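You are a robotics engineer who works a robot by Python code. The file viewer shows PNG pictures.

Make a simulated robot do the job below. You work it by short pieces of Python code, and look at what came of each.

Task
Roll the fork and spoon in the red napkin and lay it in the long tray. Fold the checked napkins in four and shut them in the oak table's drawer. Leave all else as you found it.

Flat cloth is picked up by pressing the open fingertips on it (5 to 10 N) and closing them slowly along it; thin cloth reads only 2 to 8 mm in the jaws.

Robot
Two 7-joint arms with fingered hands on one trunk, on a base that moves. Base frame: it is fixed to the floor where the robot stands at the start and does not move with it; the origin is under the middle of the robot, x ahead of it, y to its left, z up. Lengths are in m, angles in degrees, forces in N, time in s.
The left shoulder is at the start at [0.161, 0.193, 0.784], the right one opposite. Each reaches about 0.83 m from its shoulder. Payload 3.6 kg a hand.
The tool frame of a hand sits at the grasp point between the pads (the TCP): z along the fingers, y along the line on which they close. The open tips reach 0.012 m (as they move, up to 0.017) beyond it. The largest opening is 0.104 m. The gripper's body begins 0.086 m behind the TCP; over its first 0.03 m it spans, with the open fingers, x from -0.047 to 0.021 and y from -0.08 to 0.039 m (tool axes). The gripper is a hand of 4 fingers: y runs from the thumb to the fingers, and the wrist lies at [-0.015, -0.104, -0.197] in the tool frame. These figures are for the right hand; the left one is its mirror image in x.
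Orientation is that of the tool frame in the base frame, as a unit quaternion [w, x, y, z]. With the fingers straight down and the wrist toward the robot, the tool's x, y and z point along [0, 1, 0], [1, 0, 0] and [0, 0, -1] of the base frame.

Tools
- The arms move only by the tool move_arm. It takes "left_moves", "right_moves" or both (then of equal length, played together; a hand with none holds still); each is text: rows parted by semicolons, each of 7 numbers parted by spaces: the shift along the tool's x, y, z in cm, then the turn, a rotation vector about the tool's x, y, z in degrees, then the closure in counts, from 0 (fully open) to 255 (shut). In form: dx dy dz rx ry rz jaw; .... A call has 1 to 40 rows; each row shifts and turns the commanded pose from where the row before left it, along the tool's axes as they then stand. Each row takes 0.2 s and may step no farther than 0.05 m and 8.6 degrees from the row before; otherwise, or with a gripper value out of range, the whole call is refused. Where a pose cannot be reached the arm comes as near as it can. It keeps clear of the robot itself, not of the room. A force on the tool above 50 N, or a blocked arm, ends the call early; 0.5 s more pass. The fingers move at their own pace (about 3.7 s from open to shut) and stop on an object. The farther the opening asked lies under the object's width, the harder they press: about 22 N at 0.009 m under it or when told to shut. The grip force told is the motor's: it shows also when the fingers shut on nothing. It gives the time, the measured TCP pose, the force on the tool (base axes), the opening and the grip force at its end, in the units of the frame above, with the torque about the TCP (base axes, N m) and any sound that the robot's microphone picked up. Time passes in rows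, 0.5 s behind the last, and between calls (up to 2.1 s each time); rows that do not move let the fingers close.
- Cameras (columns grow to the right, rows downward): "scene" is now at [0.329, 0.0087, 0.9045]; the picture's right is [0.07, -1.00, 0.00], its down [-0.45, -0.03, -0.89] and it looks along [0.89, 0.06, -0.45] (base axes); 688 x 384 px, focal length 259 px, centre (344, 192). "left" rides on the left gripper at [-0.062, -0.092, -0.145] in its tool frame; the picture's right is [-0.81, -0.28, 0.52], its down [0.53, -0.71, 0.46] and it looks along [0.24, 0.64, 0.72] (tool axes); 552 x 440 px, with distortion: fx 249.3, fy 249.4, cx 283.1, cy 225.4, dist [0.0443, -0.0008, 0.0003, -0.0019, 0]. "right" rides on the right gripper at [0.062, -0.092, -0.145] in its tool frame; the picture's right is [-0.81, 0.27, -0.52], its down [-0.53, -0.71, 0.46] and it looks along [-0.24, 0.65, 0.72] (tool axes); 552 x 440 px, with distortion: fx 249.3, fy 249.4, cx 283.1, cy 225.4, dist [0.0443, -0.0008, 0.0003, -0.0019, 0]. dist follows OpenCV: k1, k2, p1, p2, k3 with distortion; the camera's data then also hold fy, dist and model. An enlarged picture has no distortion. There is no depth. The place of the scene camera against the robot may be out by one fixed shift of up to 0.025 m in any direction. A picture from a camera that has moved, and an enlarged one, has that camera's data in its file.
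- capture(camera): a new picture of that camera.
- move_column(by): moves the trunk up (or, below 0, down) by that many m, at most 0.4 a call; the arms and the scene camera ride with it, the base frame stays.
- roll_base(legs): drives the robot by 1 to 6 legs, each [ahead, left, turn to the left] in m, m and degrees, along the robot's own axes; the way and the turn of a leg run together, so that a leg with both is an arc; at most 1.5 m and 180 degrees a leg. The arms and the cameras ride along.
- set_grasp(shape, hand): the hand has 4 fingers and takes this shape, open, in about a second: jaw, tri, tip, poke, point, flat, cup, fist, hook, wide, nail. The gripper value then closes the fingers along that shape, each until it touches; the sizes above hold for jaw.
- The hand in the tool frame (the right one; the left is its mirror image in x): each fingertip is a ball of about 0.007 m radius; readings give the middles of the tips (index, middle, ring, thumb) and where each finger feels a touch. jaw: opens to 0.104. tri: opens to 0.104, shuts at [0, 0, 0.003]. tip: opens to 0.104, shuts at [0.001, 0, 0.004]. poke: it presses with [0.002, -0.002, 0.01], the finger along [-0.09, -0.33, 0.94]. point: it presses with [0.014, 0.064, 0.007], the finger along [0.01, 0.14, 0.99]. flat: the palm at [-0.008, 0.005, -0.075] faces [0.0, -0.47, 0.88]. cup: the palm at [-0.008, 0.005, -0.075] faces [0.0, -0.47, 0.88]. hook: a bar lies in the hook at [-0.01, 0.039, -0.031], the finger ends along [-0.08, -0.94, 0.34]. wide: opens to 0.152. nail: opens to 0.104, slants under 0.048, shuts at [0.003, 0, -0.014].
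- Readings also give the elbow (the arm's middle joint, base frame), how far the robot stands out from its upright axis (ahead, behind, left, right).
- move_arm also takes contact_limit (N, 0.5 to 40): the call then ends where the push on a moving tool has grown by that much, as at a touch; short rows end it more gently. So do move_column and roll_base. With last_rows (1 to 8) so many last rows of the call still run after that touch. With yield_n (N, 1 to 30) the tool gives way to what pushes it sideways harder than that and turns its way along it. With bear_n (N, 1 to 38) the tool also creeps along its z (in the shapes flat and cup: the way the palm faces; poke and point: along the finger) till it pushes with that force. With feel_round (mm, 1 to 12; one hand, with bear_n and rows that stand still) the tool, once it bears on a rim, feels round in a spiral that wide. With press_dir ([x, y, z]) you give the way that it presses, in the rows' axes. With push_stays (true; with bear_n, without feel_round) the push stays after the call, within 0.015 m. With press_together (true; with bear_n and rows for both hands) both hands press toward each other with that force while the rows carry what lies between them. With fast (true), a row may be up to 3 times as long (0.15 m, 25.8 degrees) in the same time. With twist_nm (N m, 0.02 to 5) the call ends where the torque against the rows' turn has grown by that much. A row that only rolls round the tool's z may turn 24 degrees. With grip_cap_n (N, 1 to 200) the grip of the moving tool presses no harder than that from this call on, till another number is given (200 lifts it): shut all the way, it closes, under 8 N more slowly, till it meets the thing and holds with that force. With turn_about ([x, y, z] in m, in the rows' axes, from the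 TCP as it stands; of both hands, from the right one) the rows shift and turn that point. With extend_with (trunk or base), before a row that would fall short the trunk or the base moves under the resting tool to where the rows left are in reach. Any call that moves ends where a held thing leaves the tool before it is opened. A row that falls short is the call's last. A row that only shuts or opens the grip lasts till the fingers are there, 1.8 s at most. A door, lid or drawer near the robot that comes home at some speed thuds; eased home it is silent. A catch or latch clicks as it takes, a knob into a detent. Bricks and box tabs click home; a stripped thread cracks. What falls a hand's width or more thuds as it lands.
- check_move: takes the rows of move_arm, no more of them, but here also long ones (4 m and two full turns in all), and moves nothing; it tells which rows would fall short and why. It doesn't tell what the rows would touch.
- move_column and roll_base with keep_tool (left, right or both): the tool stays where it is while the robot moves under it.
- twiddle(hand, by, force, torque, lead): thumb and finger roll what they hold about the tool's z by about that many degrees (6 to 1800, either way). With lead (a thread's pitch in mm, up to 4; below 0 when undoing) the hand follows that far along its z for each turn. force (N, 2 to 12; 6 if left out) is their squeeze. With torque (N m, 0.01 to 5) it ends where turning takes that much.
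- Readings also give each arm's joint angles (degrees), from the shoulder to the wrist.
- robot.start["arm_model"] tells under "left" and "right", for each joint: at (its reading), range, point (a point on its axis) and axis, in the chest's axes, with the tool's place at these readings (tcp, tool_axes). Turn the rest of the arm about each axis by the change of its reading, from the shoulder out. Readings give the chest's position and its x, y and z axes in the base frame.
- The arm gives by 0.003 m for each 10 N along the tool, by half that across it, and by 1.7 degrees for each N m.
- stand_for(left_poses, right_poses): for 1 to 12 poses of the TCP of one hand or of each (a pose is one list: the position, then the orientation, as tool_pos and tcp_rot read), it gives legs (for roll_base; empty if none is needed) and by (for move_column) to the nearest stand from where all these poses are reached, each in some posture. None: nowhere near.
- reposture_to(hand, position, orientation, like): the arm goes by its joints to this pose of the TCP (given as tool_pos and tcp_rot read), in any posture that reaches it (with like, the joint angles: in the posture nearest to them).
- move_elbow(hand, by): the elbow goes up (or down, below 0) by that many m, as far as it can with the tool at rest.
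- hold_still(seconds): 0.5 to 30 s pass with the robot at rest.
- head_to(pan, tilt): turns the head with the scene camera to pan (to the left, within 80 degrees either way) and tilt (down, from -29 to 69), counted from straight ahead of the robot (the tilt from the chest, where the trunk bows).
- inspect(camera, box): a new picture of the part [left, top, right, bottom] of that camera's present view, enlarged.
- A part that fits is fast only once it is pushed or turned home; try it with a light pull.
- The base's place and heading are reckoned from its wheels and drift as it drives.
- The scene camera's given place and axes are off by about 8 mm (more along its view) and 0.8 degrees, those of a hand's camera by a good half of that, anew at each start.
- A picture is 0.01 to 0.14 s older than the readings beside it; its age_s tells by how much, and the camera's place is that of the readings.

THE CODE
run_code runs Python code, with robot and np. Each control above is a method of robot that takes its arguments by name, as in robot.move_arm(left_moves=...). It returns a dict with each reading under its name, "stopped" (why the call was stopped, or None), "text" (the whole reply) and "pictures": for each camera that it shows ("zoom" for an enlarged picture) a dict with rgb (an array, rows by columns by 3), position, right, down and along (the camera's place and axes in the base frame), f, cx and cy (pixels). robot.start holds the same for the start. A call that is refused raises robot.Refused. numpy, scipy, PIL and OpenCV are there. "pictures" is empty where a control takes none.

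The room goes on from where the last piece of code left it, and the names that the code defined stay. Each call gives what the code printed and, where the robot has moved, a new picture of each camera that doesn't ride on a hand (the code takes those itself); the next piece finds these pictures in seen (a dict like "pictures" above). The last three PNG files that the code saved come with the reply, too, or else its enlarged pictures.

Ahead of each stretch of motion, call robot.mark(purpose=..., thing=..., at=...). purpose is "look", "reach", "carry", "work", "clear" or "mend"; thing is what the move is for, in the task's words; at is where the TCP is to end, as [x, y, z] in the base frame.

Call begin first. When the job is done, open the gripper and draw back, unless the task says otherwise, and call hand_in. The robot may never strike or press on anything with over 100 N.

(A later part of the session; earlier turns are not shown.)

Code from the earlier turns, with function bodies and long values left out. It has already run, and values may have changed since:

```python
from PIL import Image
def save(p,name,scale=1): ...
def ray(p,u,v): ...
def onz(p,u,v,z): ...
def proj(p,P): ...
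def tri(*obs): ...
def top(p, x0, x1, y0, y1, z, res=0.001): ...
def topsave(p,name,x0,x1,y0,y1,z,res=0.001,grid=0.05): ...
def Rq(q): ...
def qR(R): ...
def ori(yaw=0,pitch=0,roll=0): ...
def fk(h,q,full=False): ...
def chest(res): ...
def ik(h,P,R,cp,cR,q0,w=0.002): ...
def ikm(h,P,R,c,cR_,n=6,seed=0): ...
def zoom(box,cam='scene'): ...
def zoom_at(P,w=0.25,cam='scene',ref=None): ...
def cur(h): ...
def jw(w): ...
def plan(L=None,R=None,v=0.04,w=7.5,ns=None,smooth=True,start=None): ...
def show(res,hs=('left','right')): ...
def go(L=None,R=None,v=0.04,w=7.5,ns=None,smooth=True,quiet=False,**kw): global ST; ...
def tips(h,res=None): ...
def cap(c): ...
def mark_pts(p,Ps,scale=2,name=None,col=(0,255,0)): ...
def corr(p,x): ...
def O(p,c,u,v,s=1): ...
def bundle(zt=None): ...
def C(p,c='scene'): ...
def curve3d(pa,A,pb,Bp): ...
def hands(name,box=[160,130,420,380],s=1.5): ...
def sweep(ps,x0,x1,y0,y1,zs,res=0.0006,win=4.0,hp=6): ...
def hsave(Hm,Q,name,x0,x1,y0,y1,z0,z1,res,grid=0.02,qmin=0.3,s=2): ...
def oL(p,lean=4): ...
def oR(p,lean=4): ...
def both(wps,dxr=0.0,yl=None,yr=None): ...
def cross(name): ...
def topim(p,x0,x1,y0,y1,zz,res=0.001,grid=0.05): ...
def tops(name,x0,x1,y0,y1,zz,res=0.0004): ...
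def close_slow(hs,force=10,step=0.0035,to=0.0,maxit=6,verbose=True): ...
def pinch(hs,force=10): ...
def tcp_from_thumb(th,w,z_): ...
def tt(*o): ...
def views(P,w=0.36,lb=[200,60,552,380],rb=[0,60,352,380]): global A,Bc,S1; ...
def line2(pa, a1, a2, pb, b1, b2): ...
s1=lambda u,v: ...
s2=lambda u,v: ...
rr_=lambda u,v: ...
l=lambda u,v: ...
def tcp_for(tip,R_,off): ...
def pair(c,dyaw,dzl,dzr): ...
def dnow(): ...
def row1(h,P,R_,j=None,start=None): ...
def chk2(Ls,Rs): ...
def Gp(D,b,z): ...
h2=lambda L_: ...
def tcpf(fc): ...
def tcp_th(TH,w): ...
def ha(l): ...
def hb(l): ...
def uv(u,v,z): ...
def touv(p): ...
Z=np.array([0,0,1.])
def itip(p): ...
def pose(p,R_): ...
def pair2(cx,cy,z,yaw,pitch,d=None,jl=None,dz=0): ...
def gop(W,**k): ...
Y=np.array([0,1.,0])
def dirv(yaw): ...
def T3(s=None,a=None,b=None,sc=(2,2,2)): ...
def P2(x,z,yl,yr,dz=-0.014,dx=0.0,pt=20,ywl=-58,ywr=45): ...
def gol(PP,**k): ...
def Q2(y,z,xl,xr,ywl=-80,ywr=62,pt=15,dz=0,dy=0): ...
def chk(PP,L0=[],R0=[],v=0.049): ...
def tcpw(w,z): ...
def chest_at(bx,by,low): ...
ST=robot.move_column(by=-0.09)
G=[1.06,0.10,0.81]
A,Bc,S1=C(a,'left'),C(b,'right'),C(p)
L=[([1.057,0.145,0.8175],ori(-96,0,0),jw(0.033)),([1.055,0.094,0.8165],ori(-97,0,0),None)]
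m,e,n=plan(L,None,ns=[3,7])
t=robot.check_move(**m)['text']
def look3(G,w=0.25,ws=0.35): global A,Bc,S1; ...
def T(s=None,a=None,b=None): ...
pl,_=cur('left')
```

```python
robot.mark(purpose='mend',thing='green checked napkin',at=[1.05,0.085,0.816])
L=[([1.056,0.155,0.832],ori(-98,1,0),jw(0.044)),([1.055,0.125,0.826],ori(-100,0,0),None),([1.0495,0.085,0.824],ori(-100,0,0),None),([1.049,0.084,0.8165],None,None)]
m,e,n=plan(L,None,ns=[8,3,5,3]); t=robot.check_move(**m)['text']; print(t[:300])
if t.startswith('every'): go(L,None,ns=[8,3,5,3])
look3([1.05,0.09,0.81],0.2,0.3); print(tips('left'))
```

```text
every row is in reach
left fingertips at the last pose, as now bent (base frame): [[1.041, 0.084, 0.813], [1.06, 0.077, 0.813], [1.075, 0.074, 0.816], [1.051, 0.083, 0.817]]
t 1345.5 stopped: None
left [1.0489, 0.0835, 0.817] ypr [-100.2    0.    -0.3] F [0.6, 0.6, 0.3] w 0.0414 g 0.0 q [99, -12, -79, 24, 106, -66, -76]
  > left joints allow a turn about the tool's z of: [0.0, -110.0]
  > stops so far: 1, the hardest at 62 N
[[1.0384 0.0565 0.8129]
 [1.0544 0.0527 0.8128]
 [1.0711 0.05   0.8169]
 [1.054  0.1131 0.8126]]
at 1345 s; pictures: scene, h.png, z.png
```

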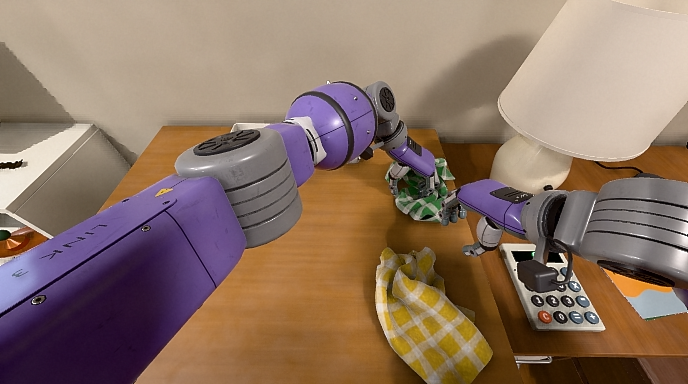

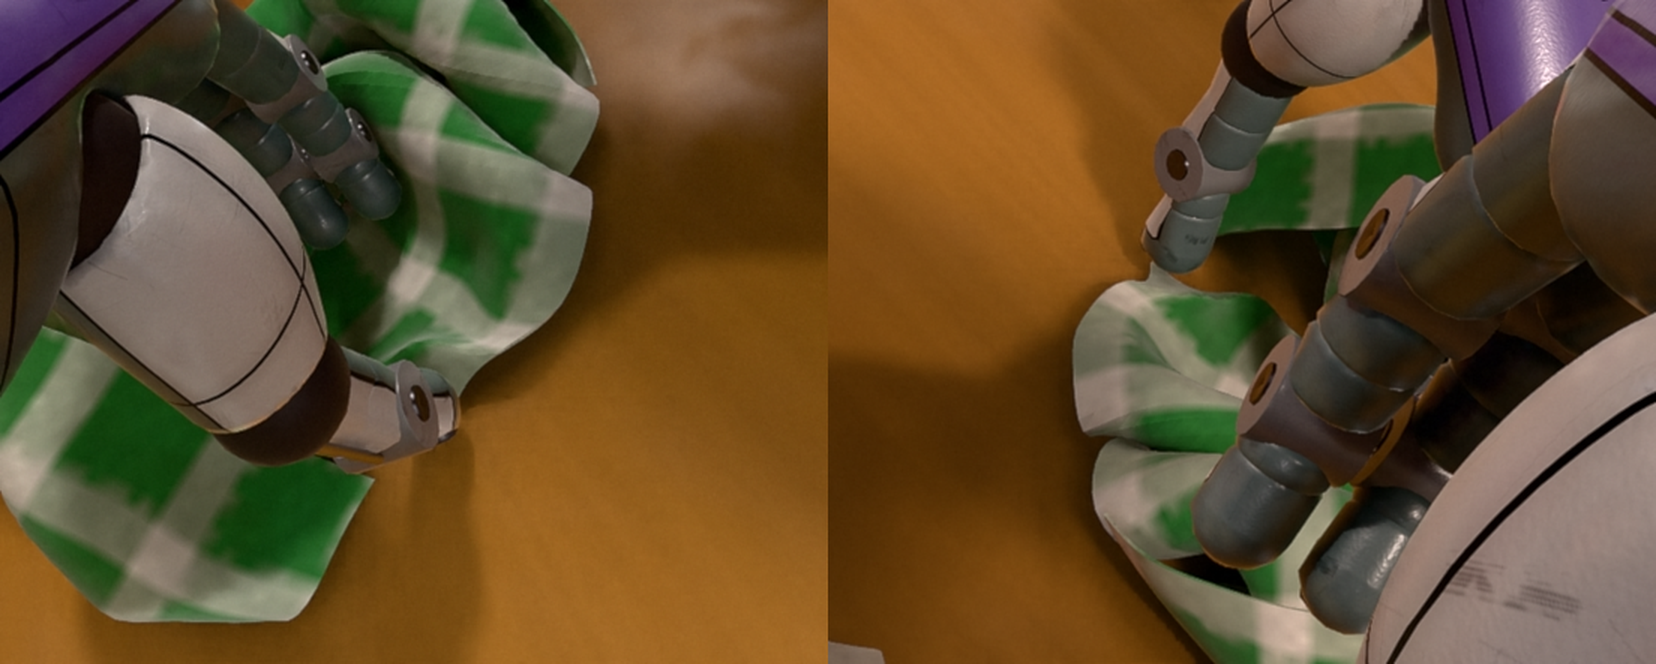

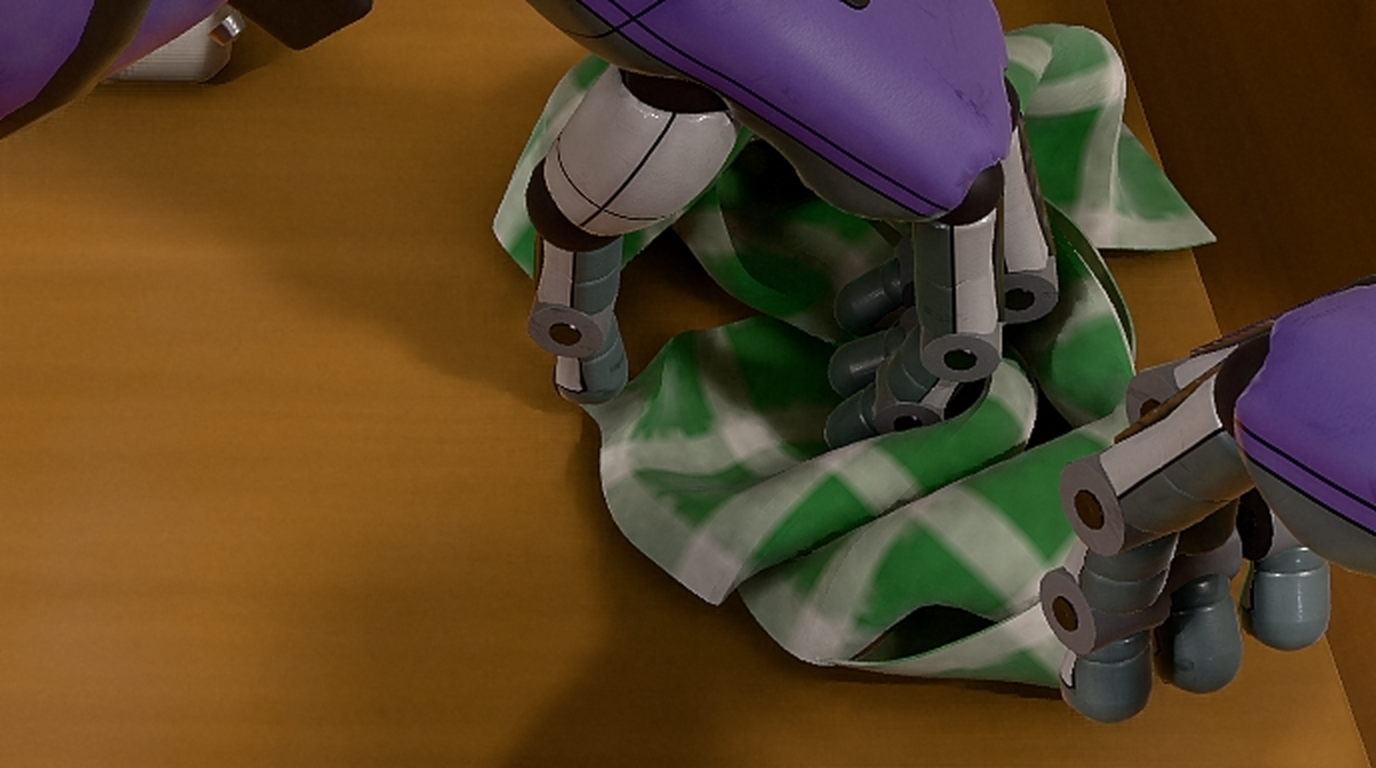

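```python
go([([1.0465,0.081,0.8155],None,None)],None,ns=[2],quiet=True)
pinch(['left'],7)
pl,_=cur('left')
go([(pl+Z*0.013,None)],None,ns=[4],grip_cap_n=20)
print(ST['left_fingertips'])
look3([1.05,0.09,0.81],0.2,0.3)
```

```text
t 1351.9 stopped: None
left [1.0467, 0.0804, 0.8117] ypr [-100.2    0.2   -0.4] F [0.3, 1.0, 9.3] w 0.0043 g 22.0 q [99, -13, -79, 21, 106, -66, -77]
  > left_mean force: [0.64, 0.51, 7.14]
  > right_mean force: [0.15, -0.59, -0.22]
  > left joints allow a turn about the tool's z of: [0.0, -100.0]
  > stops so far: 1, the hardest at 62 N
[[-0.006, 0.0097, 0.0031], [0.0101, 0.0093, 0.0016], [0.0273, 0.0048, -0.0003], [0.0, -0.0048, 0.0013]]
t 1353.6 stopped: None
left [1.0459, 0.0803, 0.821] ypr [-100.2    0.    -0.5] F [0.4, 0.4, 0.0] w 0.0029 g 20.5 q [99, -10, -79, 28, 105, -66, -73]
  > left joints allow a turn about the tool's z of: [0.0, -110.0]
  > stops so far: 1, the hardest at 62 N
[[-0.0042, 0.0093, 0.0045], [0.0107, 0.0071, 0.0024], [0.027, 0.0044, 0.0], [0.0003, -0.0045, 0.0027]]
at 1354 s; pictures: scene, h.png, z.png
```

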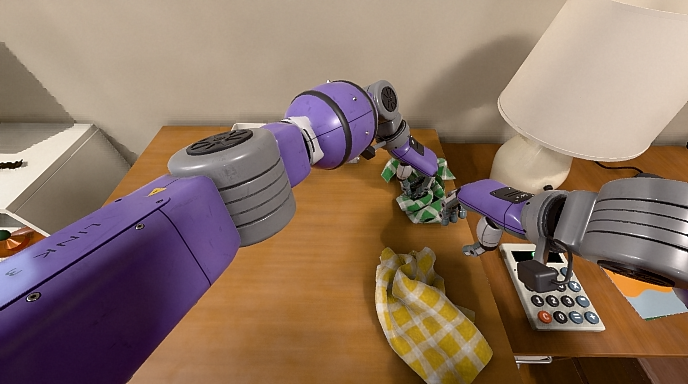

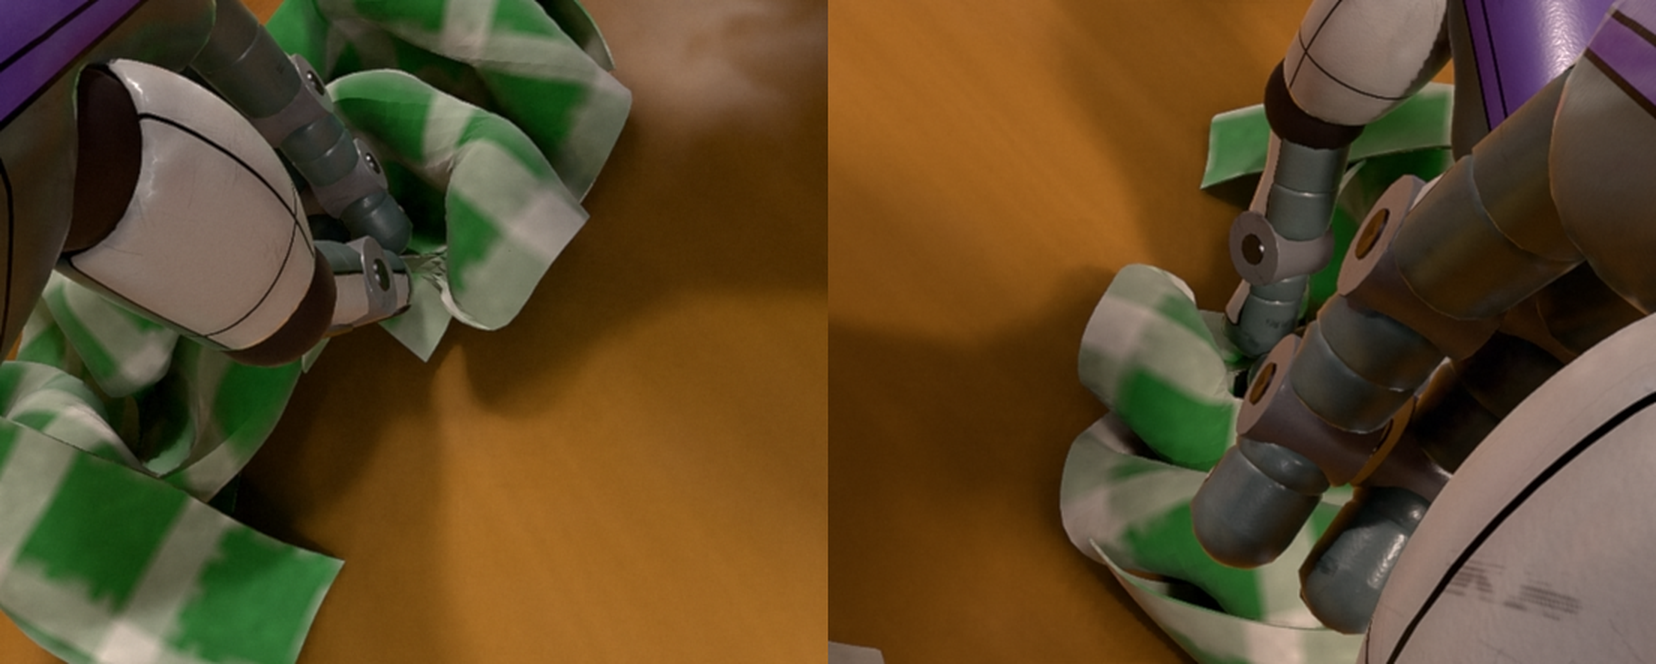

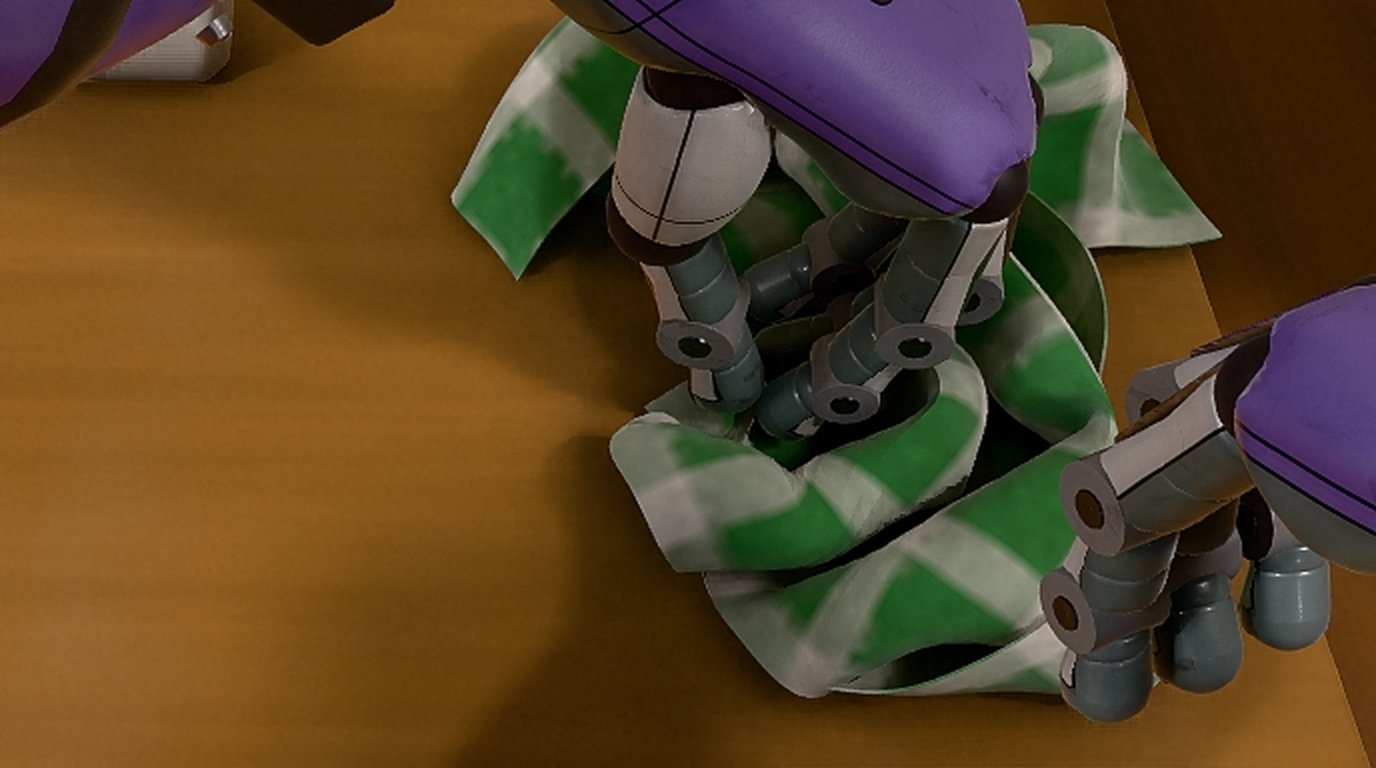

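```python
robot.mark(purpose='work',thing='green checked napkin',at=[0.95,0.43,0.835])
L=[([1.03,0.15,0.84],ori(-92,2,0),None),([0.985,0.30,0.84],ori(-78,3,0),None),([0.95,0.43,0.835],ori(-68,3,0),None)]
m,e,n=plan(L,None,ns=[5,8,7]); t=robot.check_move(**m)['text']; print(t[:300])
if t.startswith('every'): go(L,None,ns=[5,8,7])
look3([1.0,0.25,0.81],0.45,0.55)
```

```text
every row is in reach
left fingertips at the last pose, as now bent (base frame): [[0.949, 0.42, 0.831], [0.962, 0.428, 0.832], [0.976, 0.437, 0.835], [0.949, 0.434, 0.832]]
t 1358.5 stopped: None
left [0.949, 0.4302, 0.8337] ypr [-68.    3.1  -0. ] F [0.5, 0.5, 0.4] w 0.0029 g 19.8 q [87, 67, -78, 104, 101, -44, -44]
  > left joints allow a turn about the tool's z of: [160.0, -170.0]
  > stops so far: 1, the hardest at 62 N
at 1359 s; pictures: scene, h.png, z.png
```

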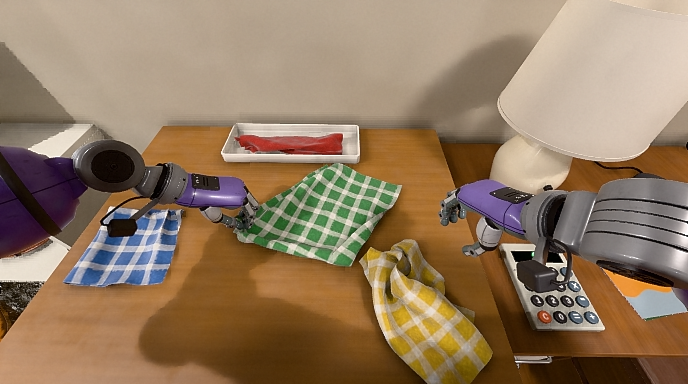

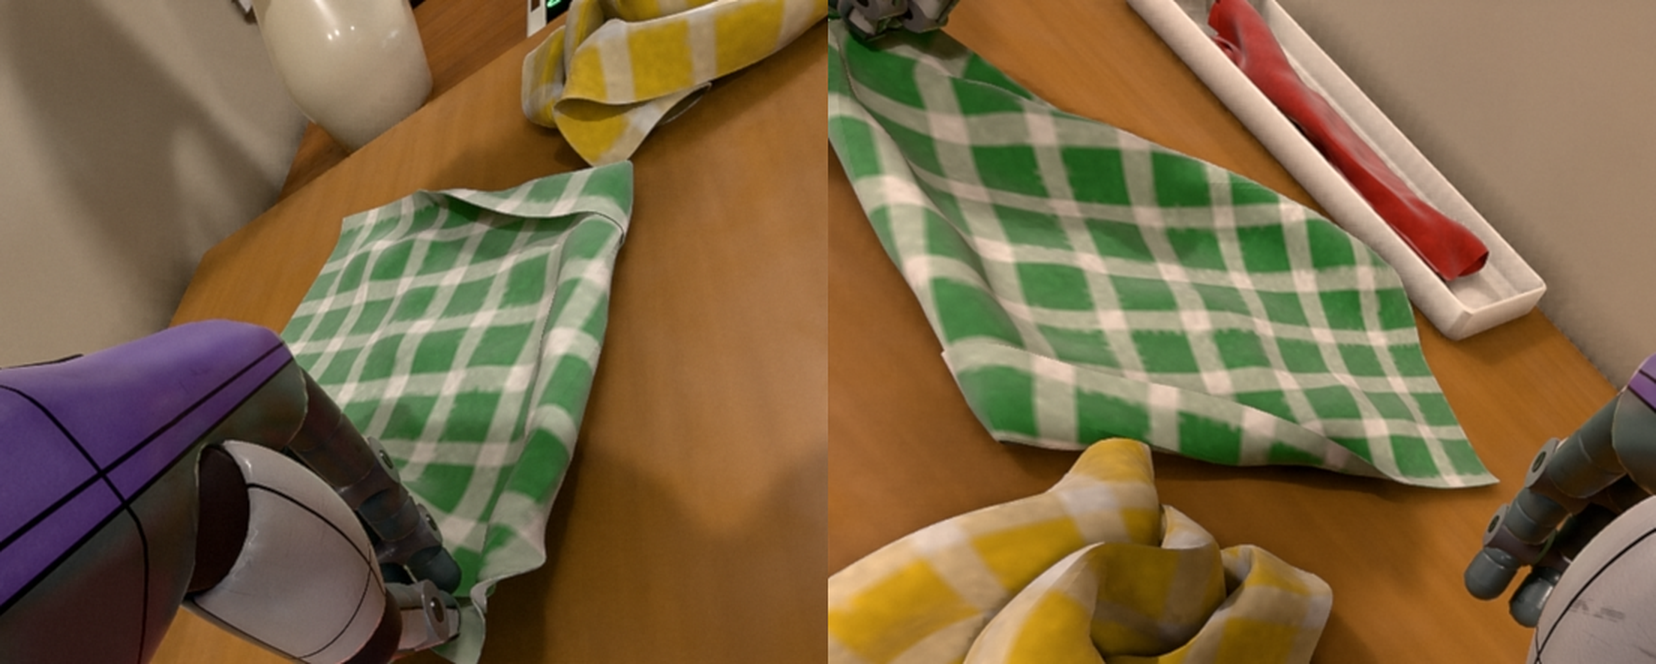

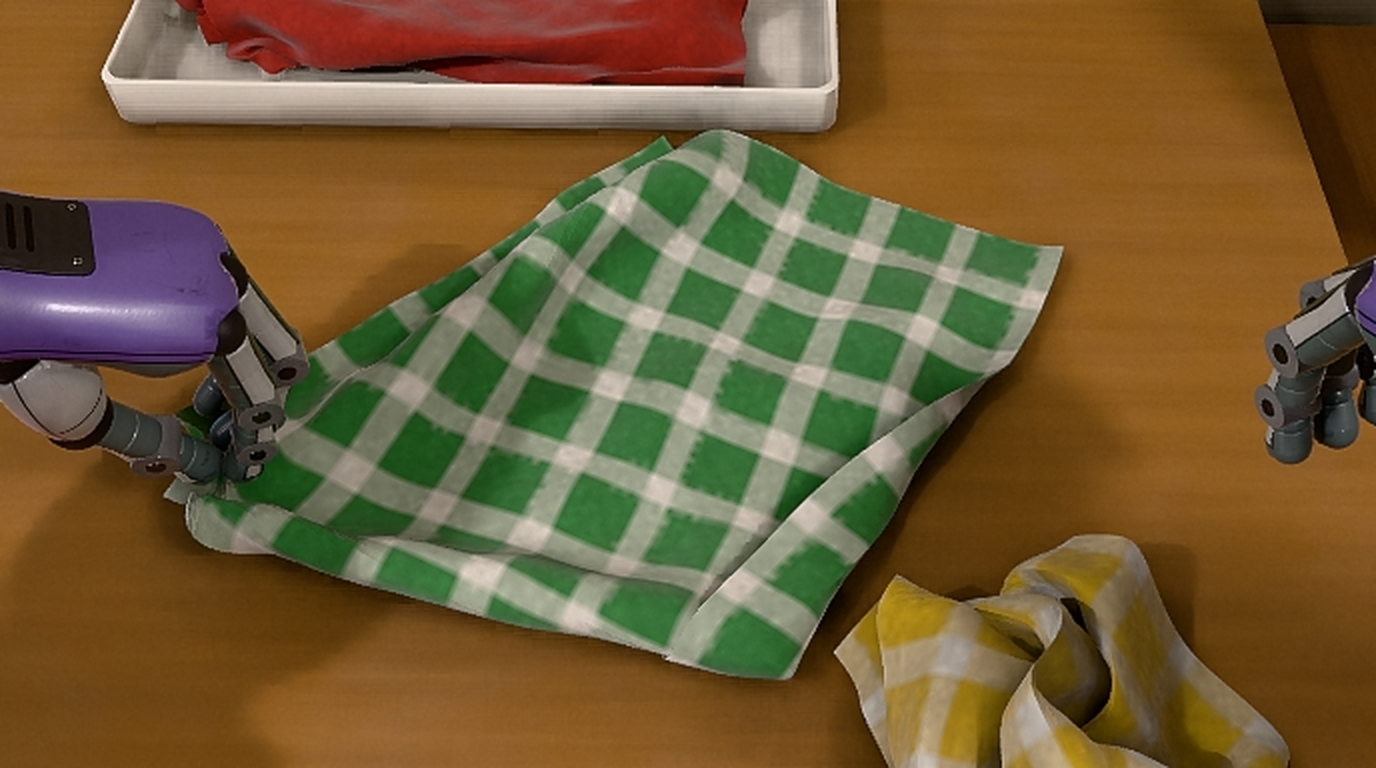

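```python
robot.mark(purpose='work',thing='green checked napkin',at=[0.925,0.495,0.835])
go([([0.925,0.495,0.835],ori(-66,3,0),None)],[([0.90,0.12,0.90],ori(35,5,0),None)],ns=[6],quiet=True)
ST=robot.move_column(by=0.09,keep_tool='both'); show(ST); print(chest(ST)[0])
look3([0.93,0.24,0.81],0.3,0.5)
```

```text
t 1362.4 stopped: None
left [0.9242, 0.4944, 0.8341] ypr [-65.7   3.1   0.2] F [0.7, 0.7, 0.4] w 0.0029 g 19.6 q [69, 63, -84, 85, 119, -37, -72]
right [0.8995, 0.12, 0.8994] ypr [34.8  5.2 -0. ] F [0.4, -0.6, 0.0] w 0.0413 g 0.0 q [52, 54, -63, 123, 31, -52, 35]
  > stops so far: 1, the hardest at 62 N
[0.5024 0.2231 1.2759]
at 1363 s; pictures: scene, h.png, z.png
```

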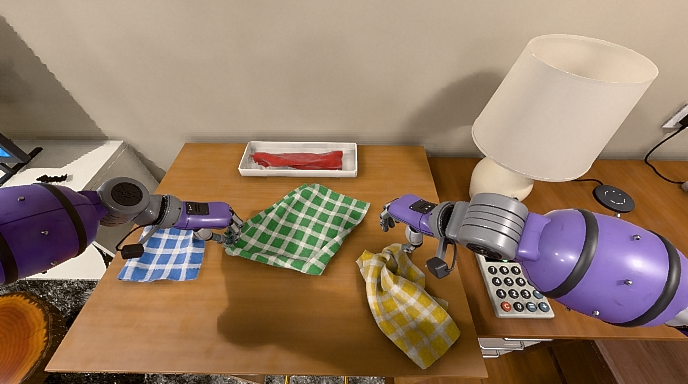

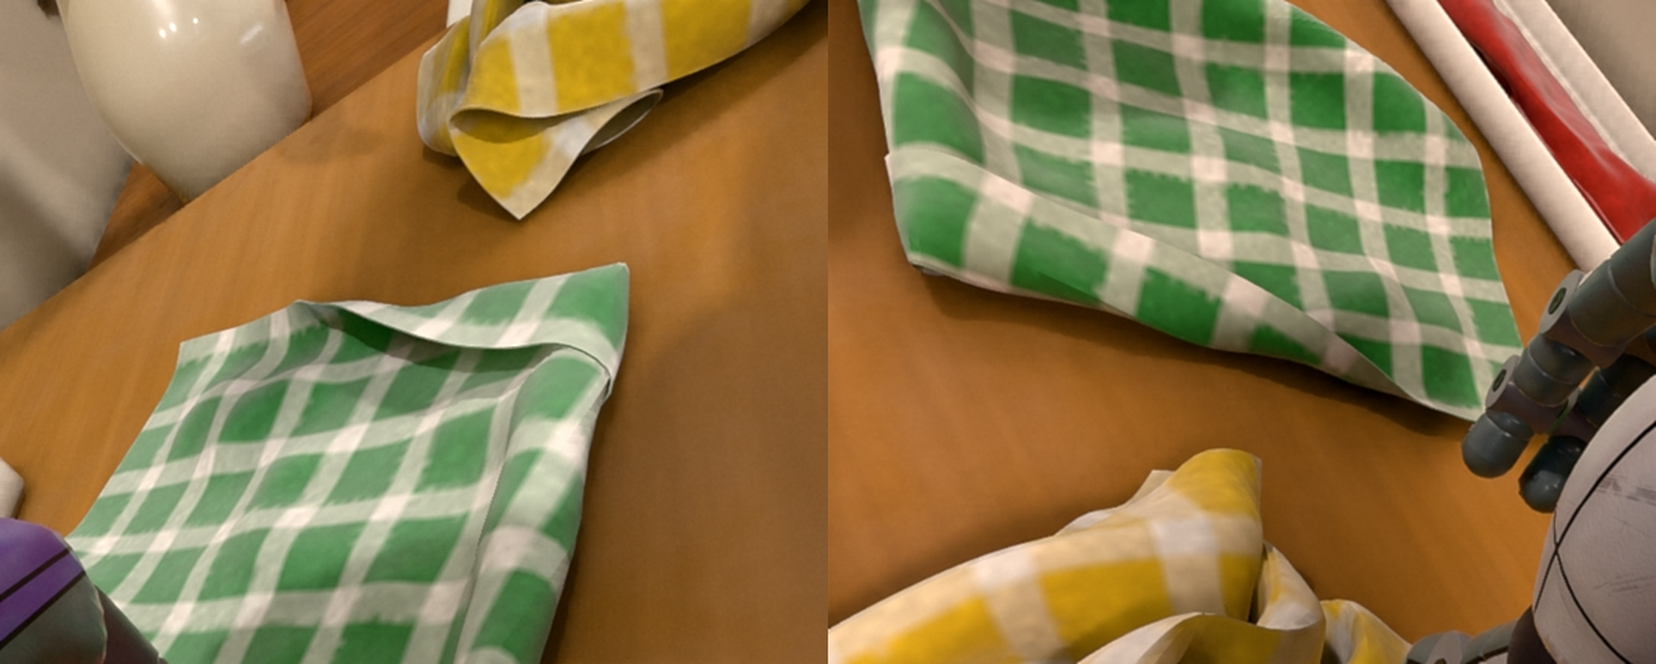

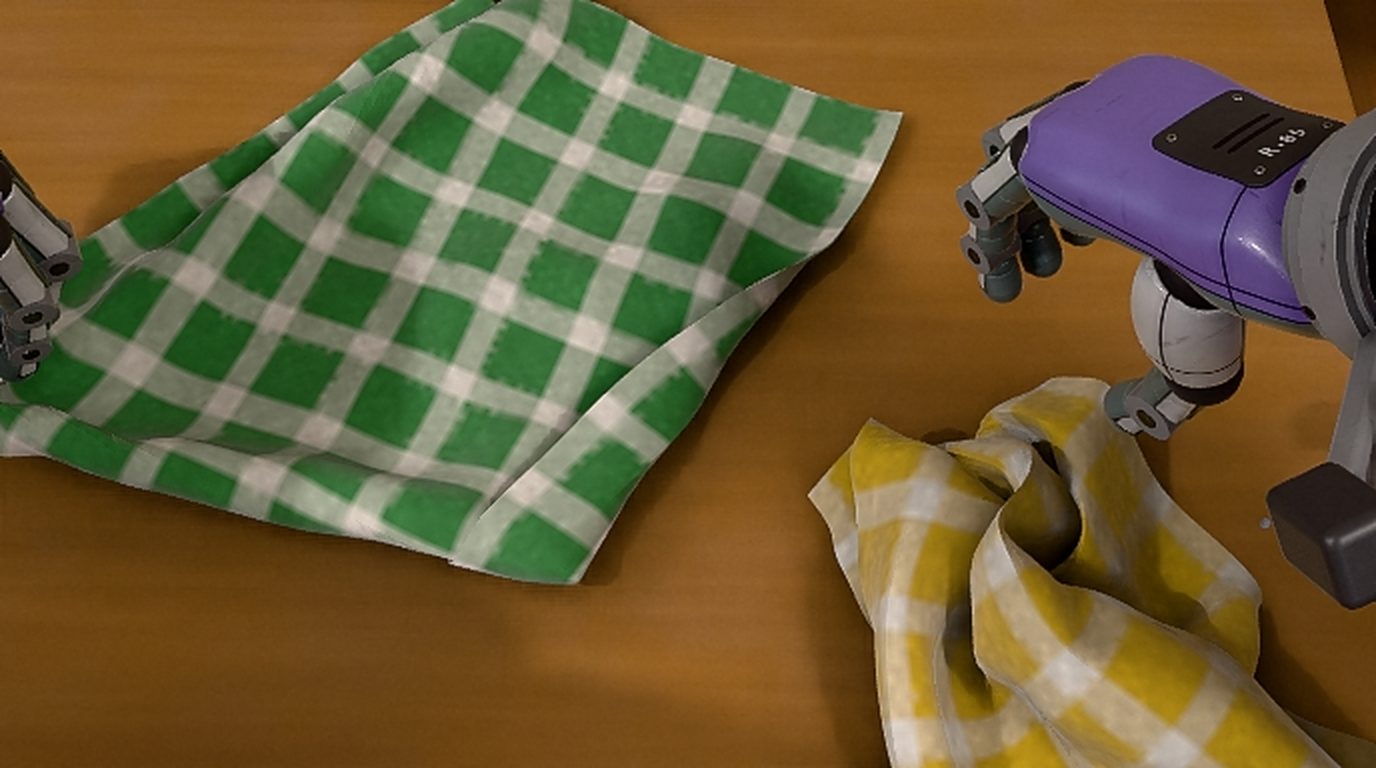

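```python
hemA=[(u/1.5,v/1.5) for u,v in [(610,372),(575,347),(520,348),(460,347),(400,337),(350,315),(300,301)]]
for r_ in curve3d(S1,[(u/2,v/2) for u,v in [(480,517),(520,470),(590,405),(660,345),(740,292)]],A,hemA): print(r_)
print('tip',T((450,562),(611,380),(886,155)))
print('fold near',T((580,582),(627,264),(910,262)))
print('fold far',T((830,245),(298,301),(1425,402)))
print('CW',T((902,112),(180,342)))
print('base stripe',T((560,415),(460,385),(1108,215)))
print('yellow corner',T((808,494),(520,219)))
```

```text
(array([0.873 , 0.3147, 0.819 ]), [0.0, 0.0])
(array([0.8902, 0.3023, 0.8195]), [0.0, 0.0])
(array([0.9154, 0.2792, 0.8194]), [0.0, 0.0])
(array([0.9381, 0.2546, 0.8226]), [0.0, 0.0])
(array([0.9611, 0.2252, 0.822 ]), [0.0, 0.0])
tip ([0.8611, 0.3251, 0.8092], [0.0002, 0.0001, 0.0001])
fold near ([0.8524, 0.28, 0.813], [0.0006, 0.0003, 0.0006])
fold far ([0.9862, 0.188, 0.8139], [0.0023, 0.004, 0.0034])
CW ([1.0559, 0.1576, 0.81], [0.0003, 0.0003])
base stripe ([0.9128, 0.2916, 0.8104], [0.003, 0.0055, 0.0027])
yellow corner ([0.889, 0.2008, 0.803], [0.0002, 0.0002])
at 1363 s; pictures: none, as the robot has not moved
```

```python
robot.mark(purpose='work',thing='green checked napkin',at=[0.83,0.19,0.83])
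Rr=ori(56,-14,0); w=0.07; off=np.array([-0.002,w/2+0.007,0.004])
def tp(p): return tcp_for(p,Rr,off)
s0=np.array([0.905,0.322,0.8175]); dd=-dirv(56)
R=[(tp(s0+Z*0.05-0.03*Y),Rr,jw(w)),(tp(s0+Z*0.012),Rr,None),(tp(s0),Rr,None),(tp(s0+dd*0.05),Rr,None),(tp(s0+dd*0.112-Z*0.002),Rr,None),(tp(s0+dd*0.118+Z*0.05),Rr,None)]
ns=[8,3,2,6,7,4]
m,e,n=plan(None,R,ns=ns); t=robot.check_move(**m)['text']; print(t[:300])
if t.startswith('every'): go(None,R,ns=ns)
look3([0.88,0.27,0.81],0.3,0.5)
```

```text
every row is in reach
right fingertips at the last pose, as now bent (base frame): [[0.824, 0.216, 0.872], [0.839, 0.207, 0.873], [0.853, 0.198, 0.876], [0.799, 0.168, 0.887]]
t 1369.3 stopped: None
right [0.8154, 0.192, 0.8824] ypr [ 56.1 -14.   -0.1] F [-0.1, -0.7, -0.3] w 0.0697 g 0.0 q [62, 38, -75, 122, 44, -74, 23]
  > right joints allow a turn about the tool's z of: [60.0, -200.0]
  > stops so far: 1, the hardest at 62 N
at 1369 s; pictures: scene, h.png, z.png
```

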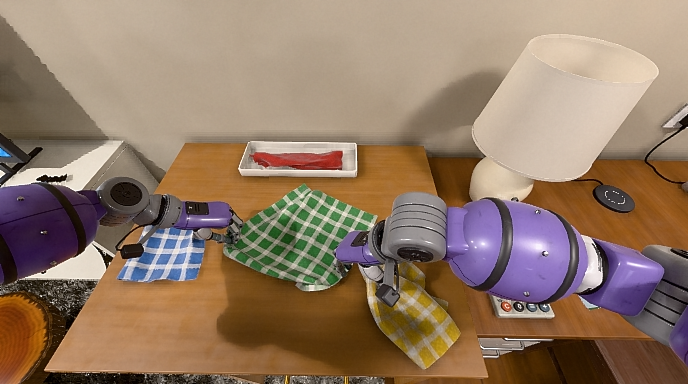

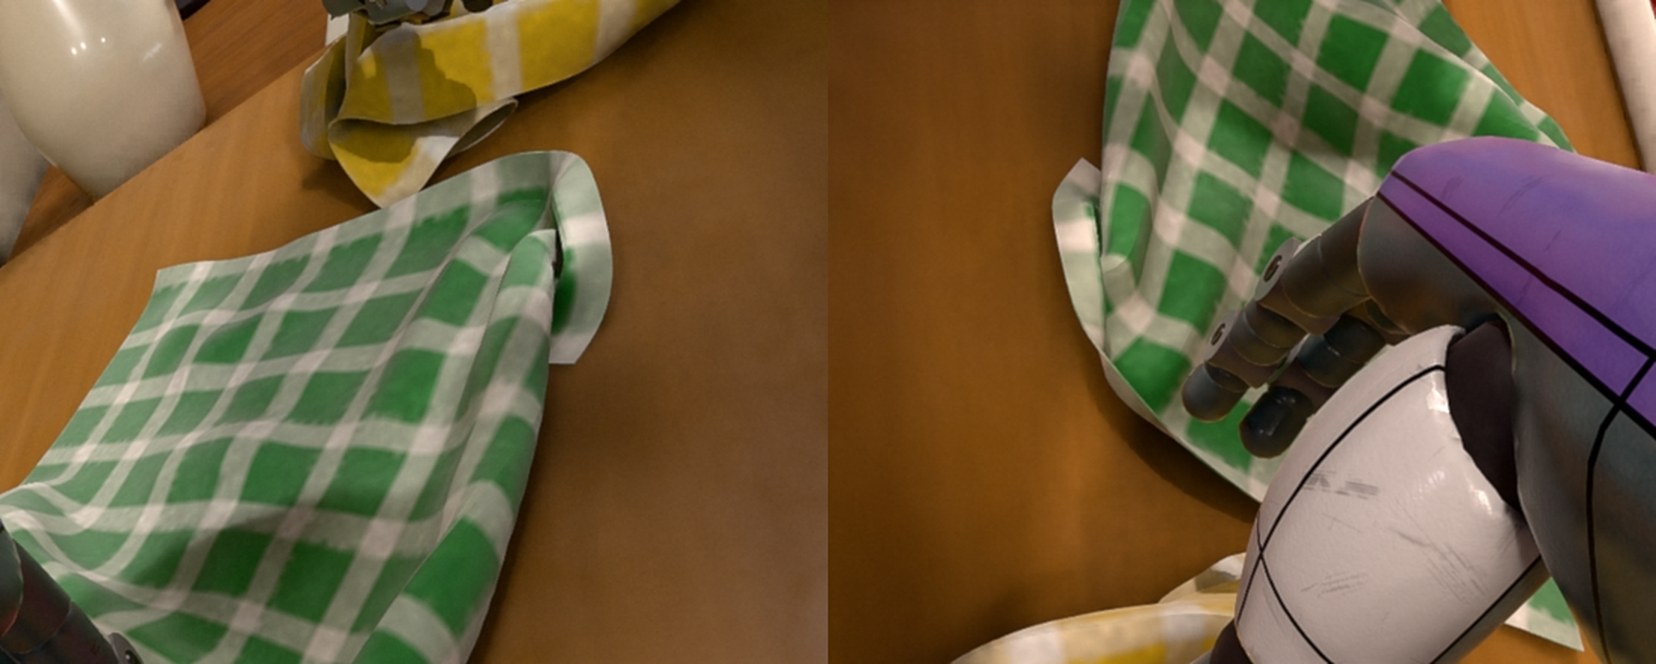

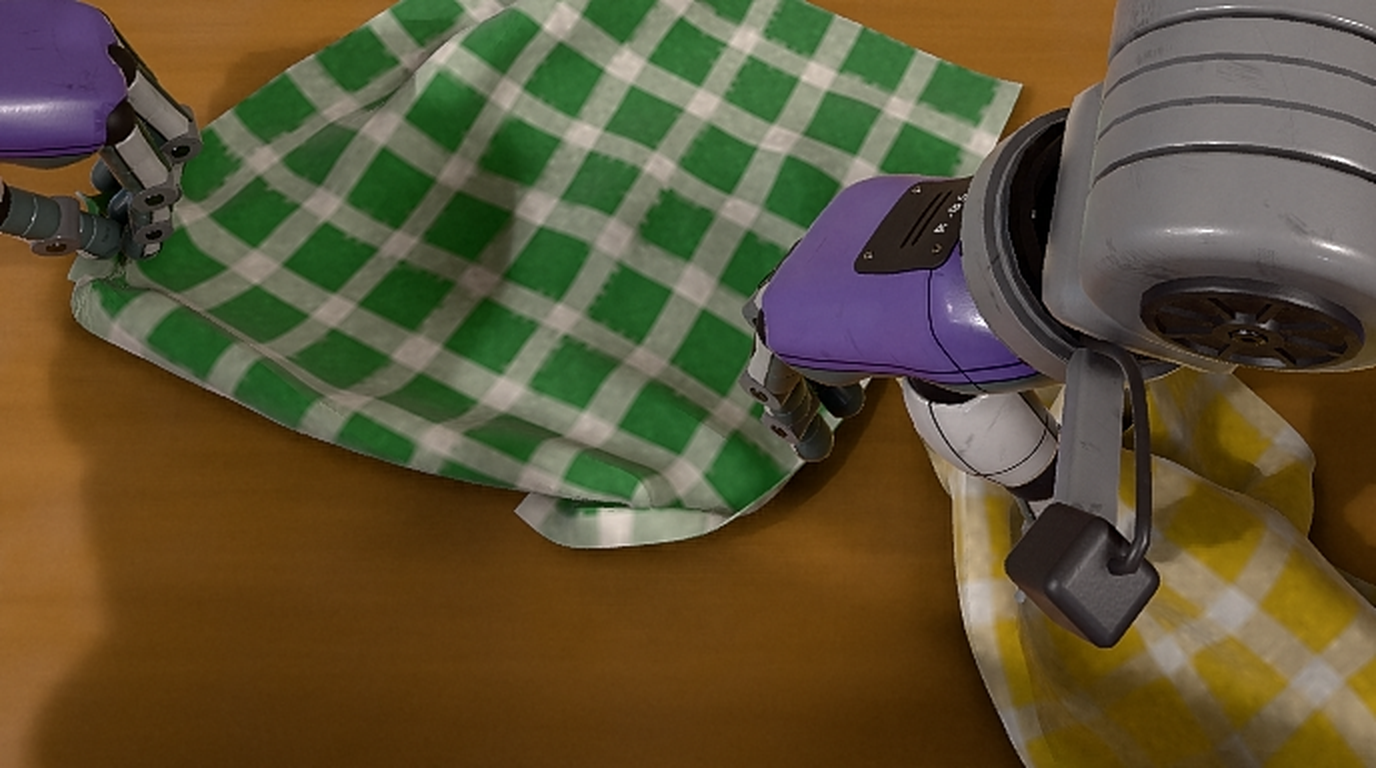

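```python
print('tip',T((514,511),(575,362),(1082,157)))
print('b',T((560,545),(607,300),(1052,205)))
print('stripe',T((615,547),(608,235),(1062,255)))
print('U',T((735,515),(555,152),(1103,355)))
print('hem fold',T((645,490),(550,232),(1118,262)))
look3([0.84,0.30,0.81],0.14,0.2)
```

```text
tip ([0.834, 0.3357, 0.8008], [0.0002, 0.0002, 0.0002])
b ([0.8216, 0.3164, 0.802], [0.0015, 0.0008, 0.0015])
stripe ([0.8188, 0.2954, 0.809], [0.0022, 0.0012, 0.0024])
U ([0.8258, 0.2554, 0.8203], [0.0004, 0.0002, 0.0005])
hem fold ([0.8348, 0.2883, 0.8158], [0.0015, 0.0026, 0.0012])
at 1369 s; pictures: h.png, z.png
```

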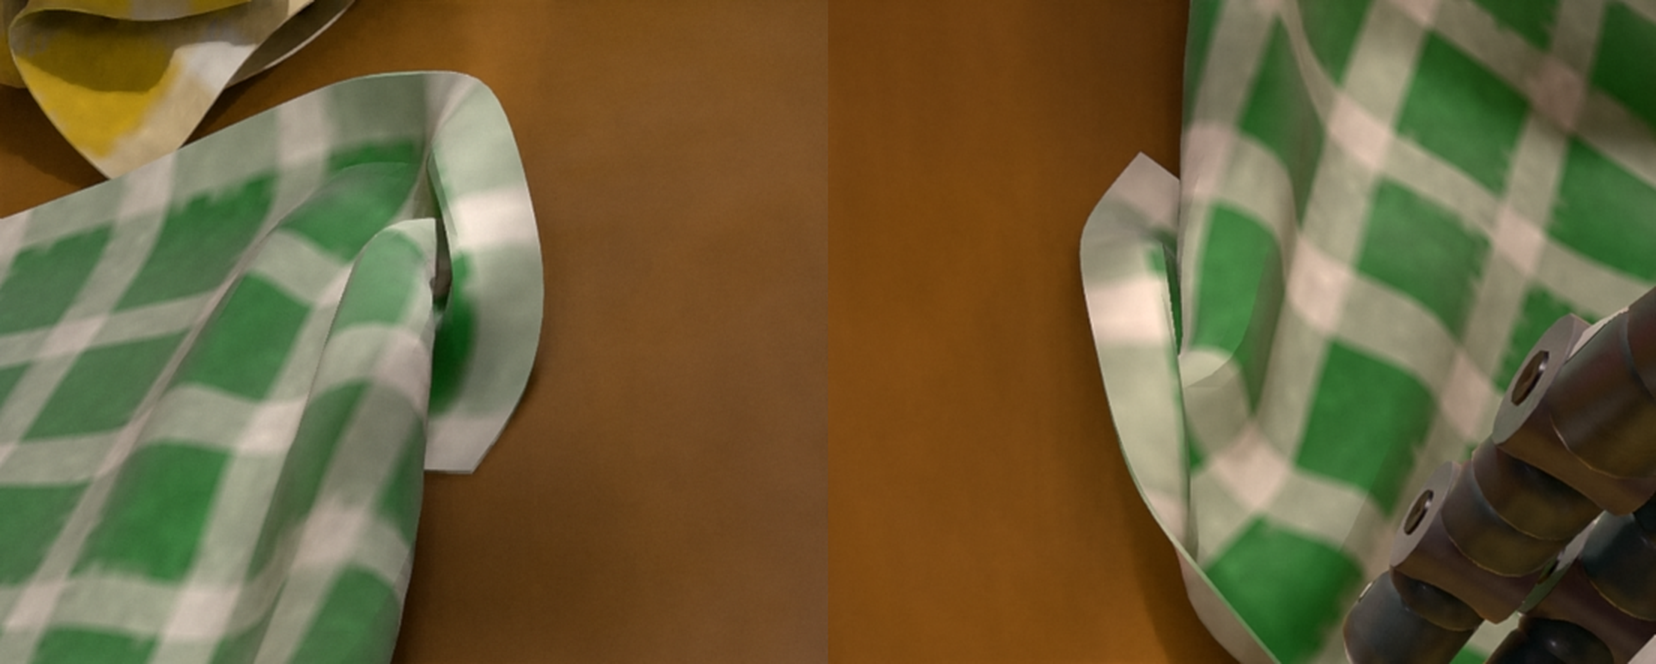

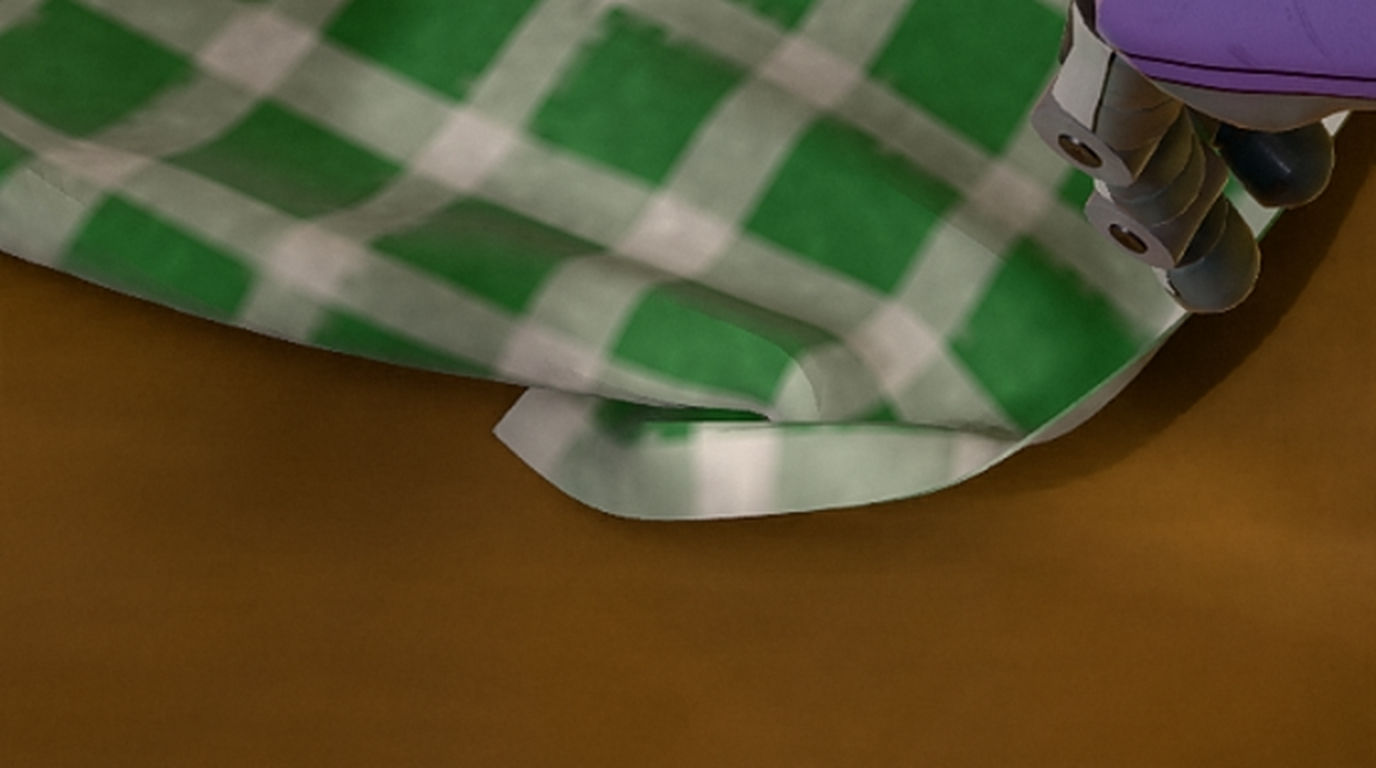

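```python
robot.mark(purpose='work',thing='green checked napkin',at=[0.975,0.585,0.875])
L=[([0.945,0.53,0.858],ori(-66,4,0),None),([0.975,0.588,0.878],ori(-66,5,0),None)]
R=[([0.825,0.21,0.885],ori(48,-8,0),None),([0.835,0.23,0.885],ori(38,0,0),jw(0.042))]
m,e,n=plan(L,R,ns=[5,7]); t=robot.check_move(**m)['text']; print(t[:300])
if t.startswith('every'): go(L,R,ns=[5,7])
look3([0.87,0.34,0.81],0.22,0.5)
```

```text
every row is in reach
left fingertips at the last pose, as now bent (base frame): [[0.975, 0.578, 0.875], [0.989, 0.585, 0.876], [1.002, 0.595, 0.879], [0.975, 0.591, 0.877]]
right fingertips at the last pose, as now bent (base frame): [[0.864, 0.261, 0.881], [0.875, 0.247, 0.882], [0.885, 0.234, 0.
t 1372.2 stopped: None
left [0.9753, 0.5873, 0.8787] ypr [-66.3   4.6   0.2] F [0.7, 0.4, 0.0] w 0.0027 g 20.0 q [72, 60, -74, 61, 128, -59, -87]
right [0.8352, 0.2311, 0.886] ypr [38.2  0.2  0.1] F [0.0, -0.6, -0.2] w 0.042 g 0.0 q [52, 35, -72, 125, 20, -72, 43]
  > left joints allow a turn about the tool's z of: [40.0, -40.0]
  > right joints allow a turn about the tool's z of: [60.0, -230.0]
  > stops so far: 1, the hardest at 62 N
at 1372 s; pictures: scene, h.png, z.png
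```

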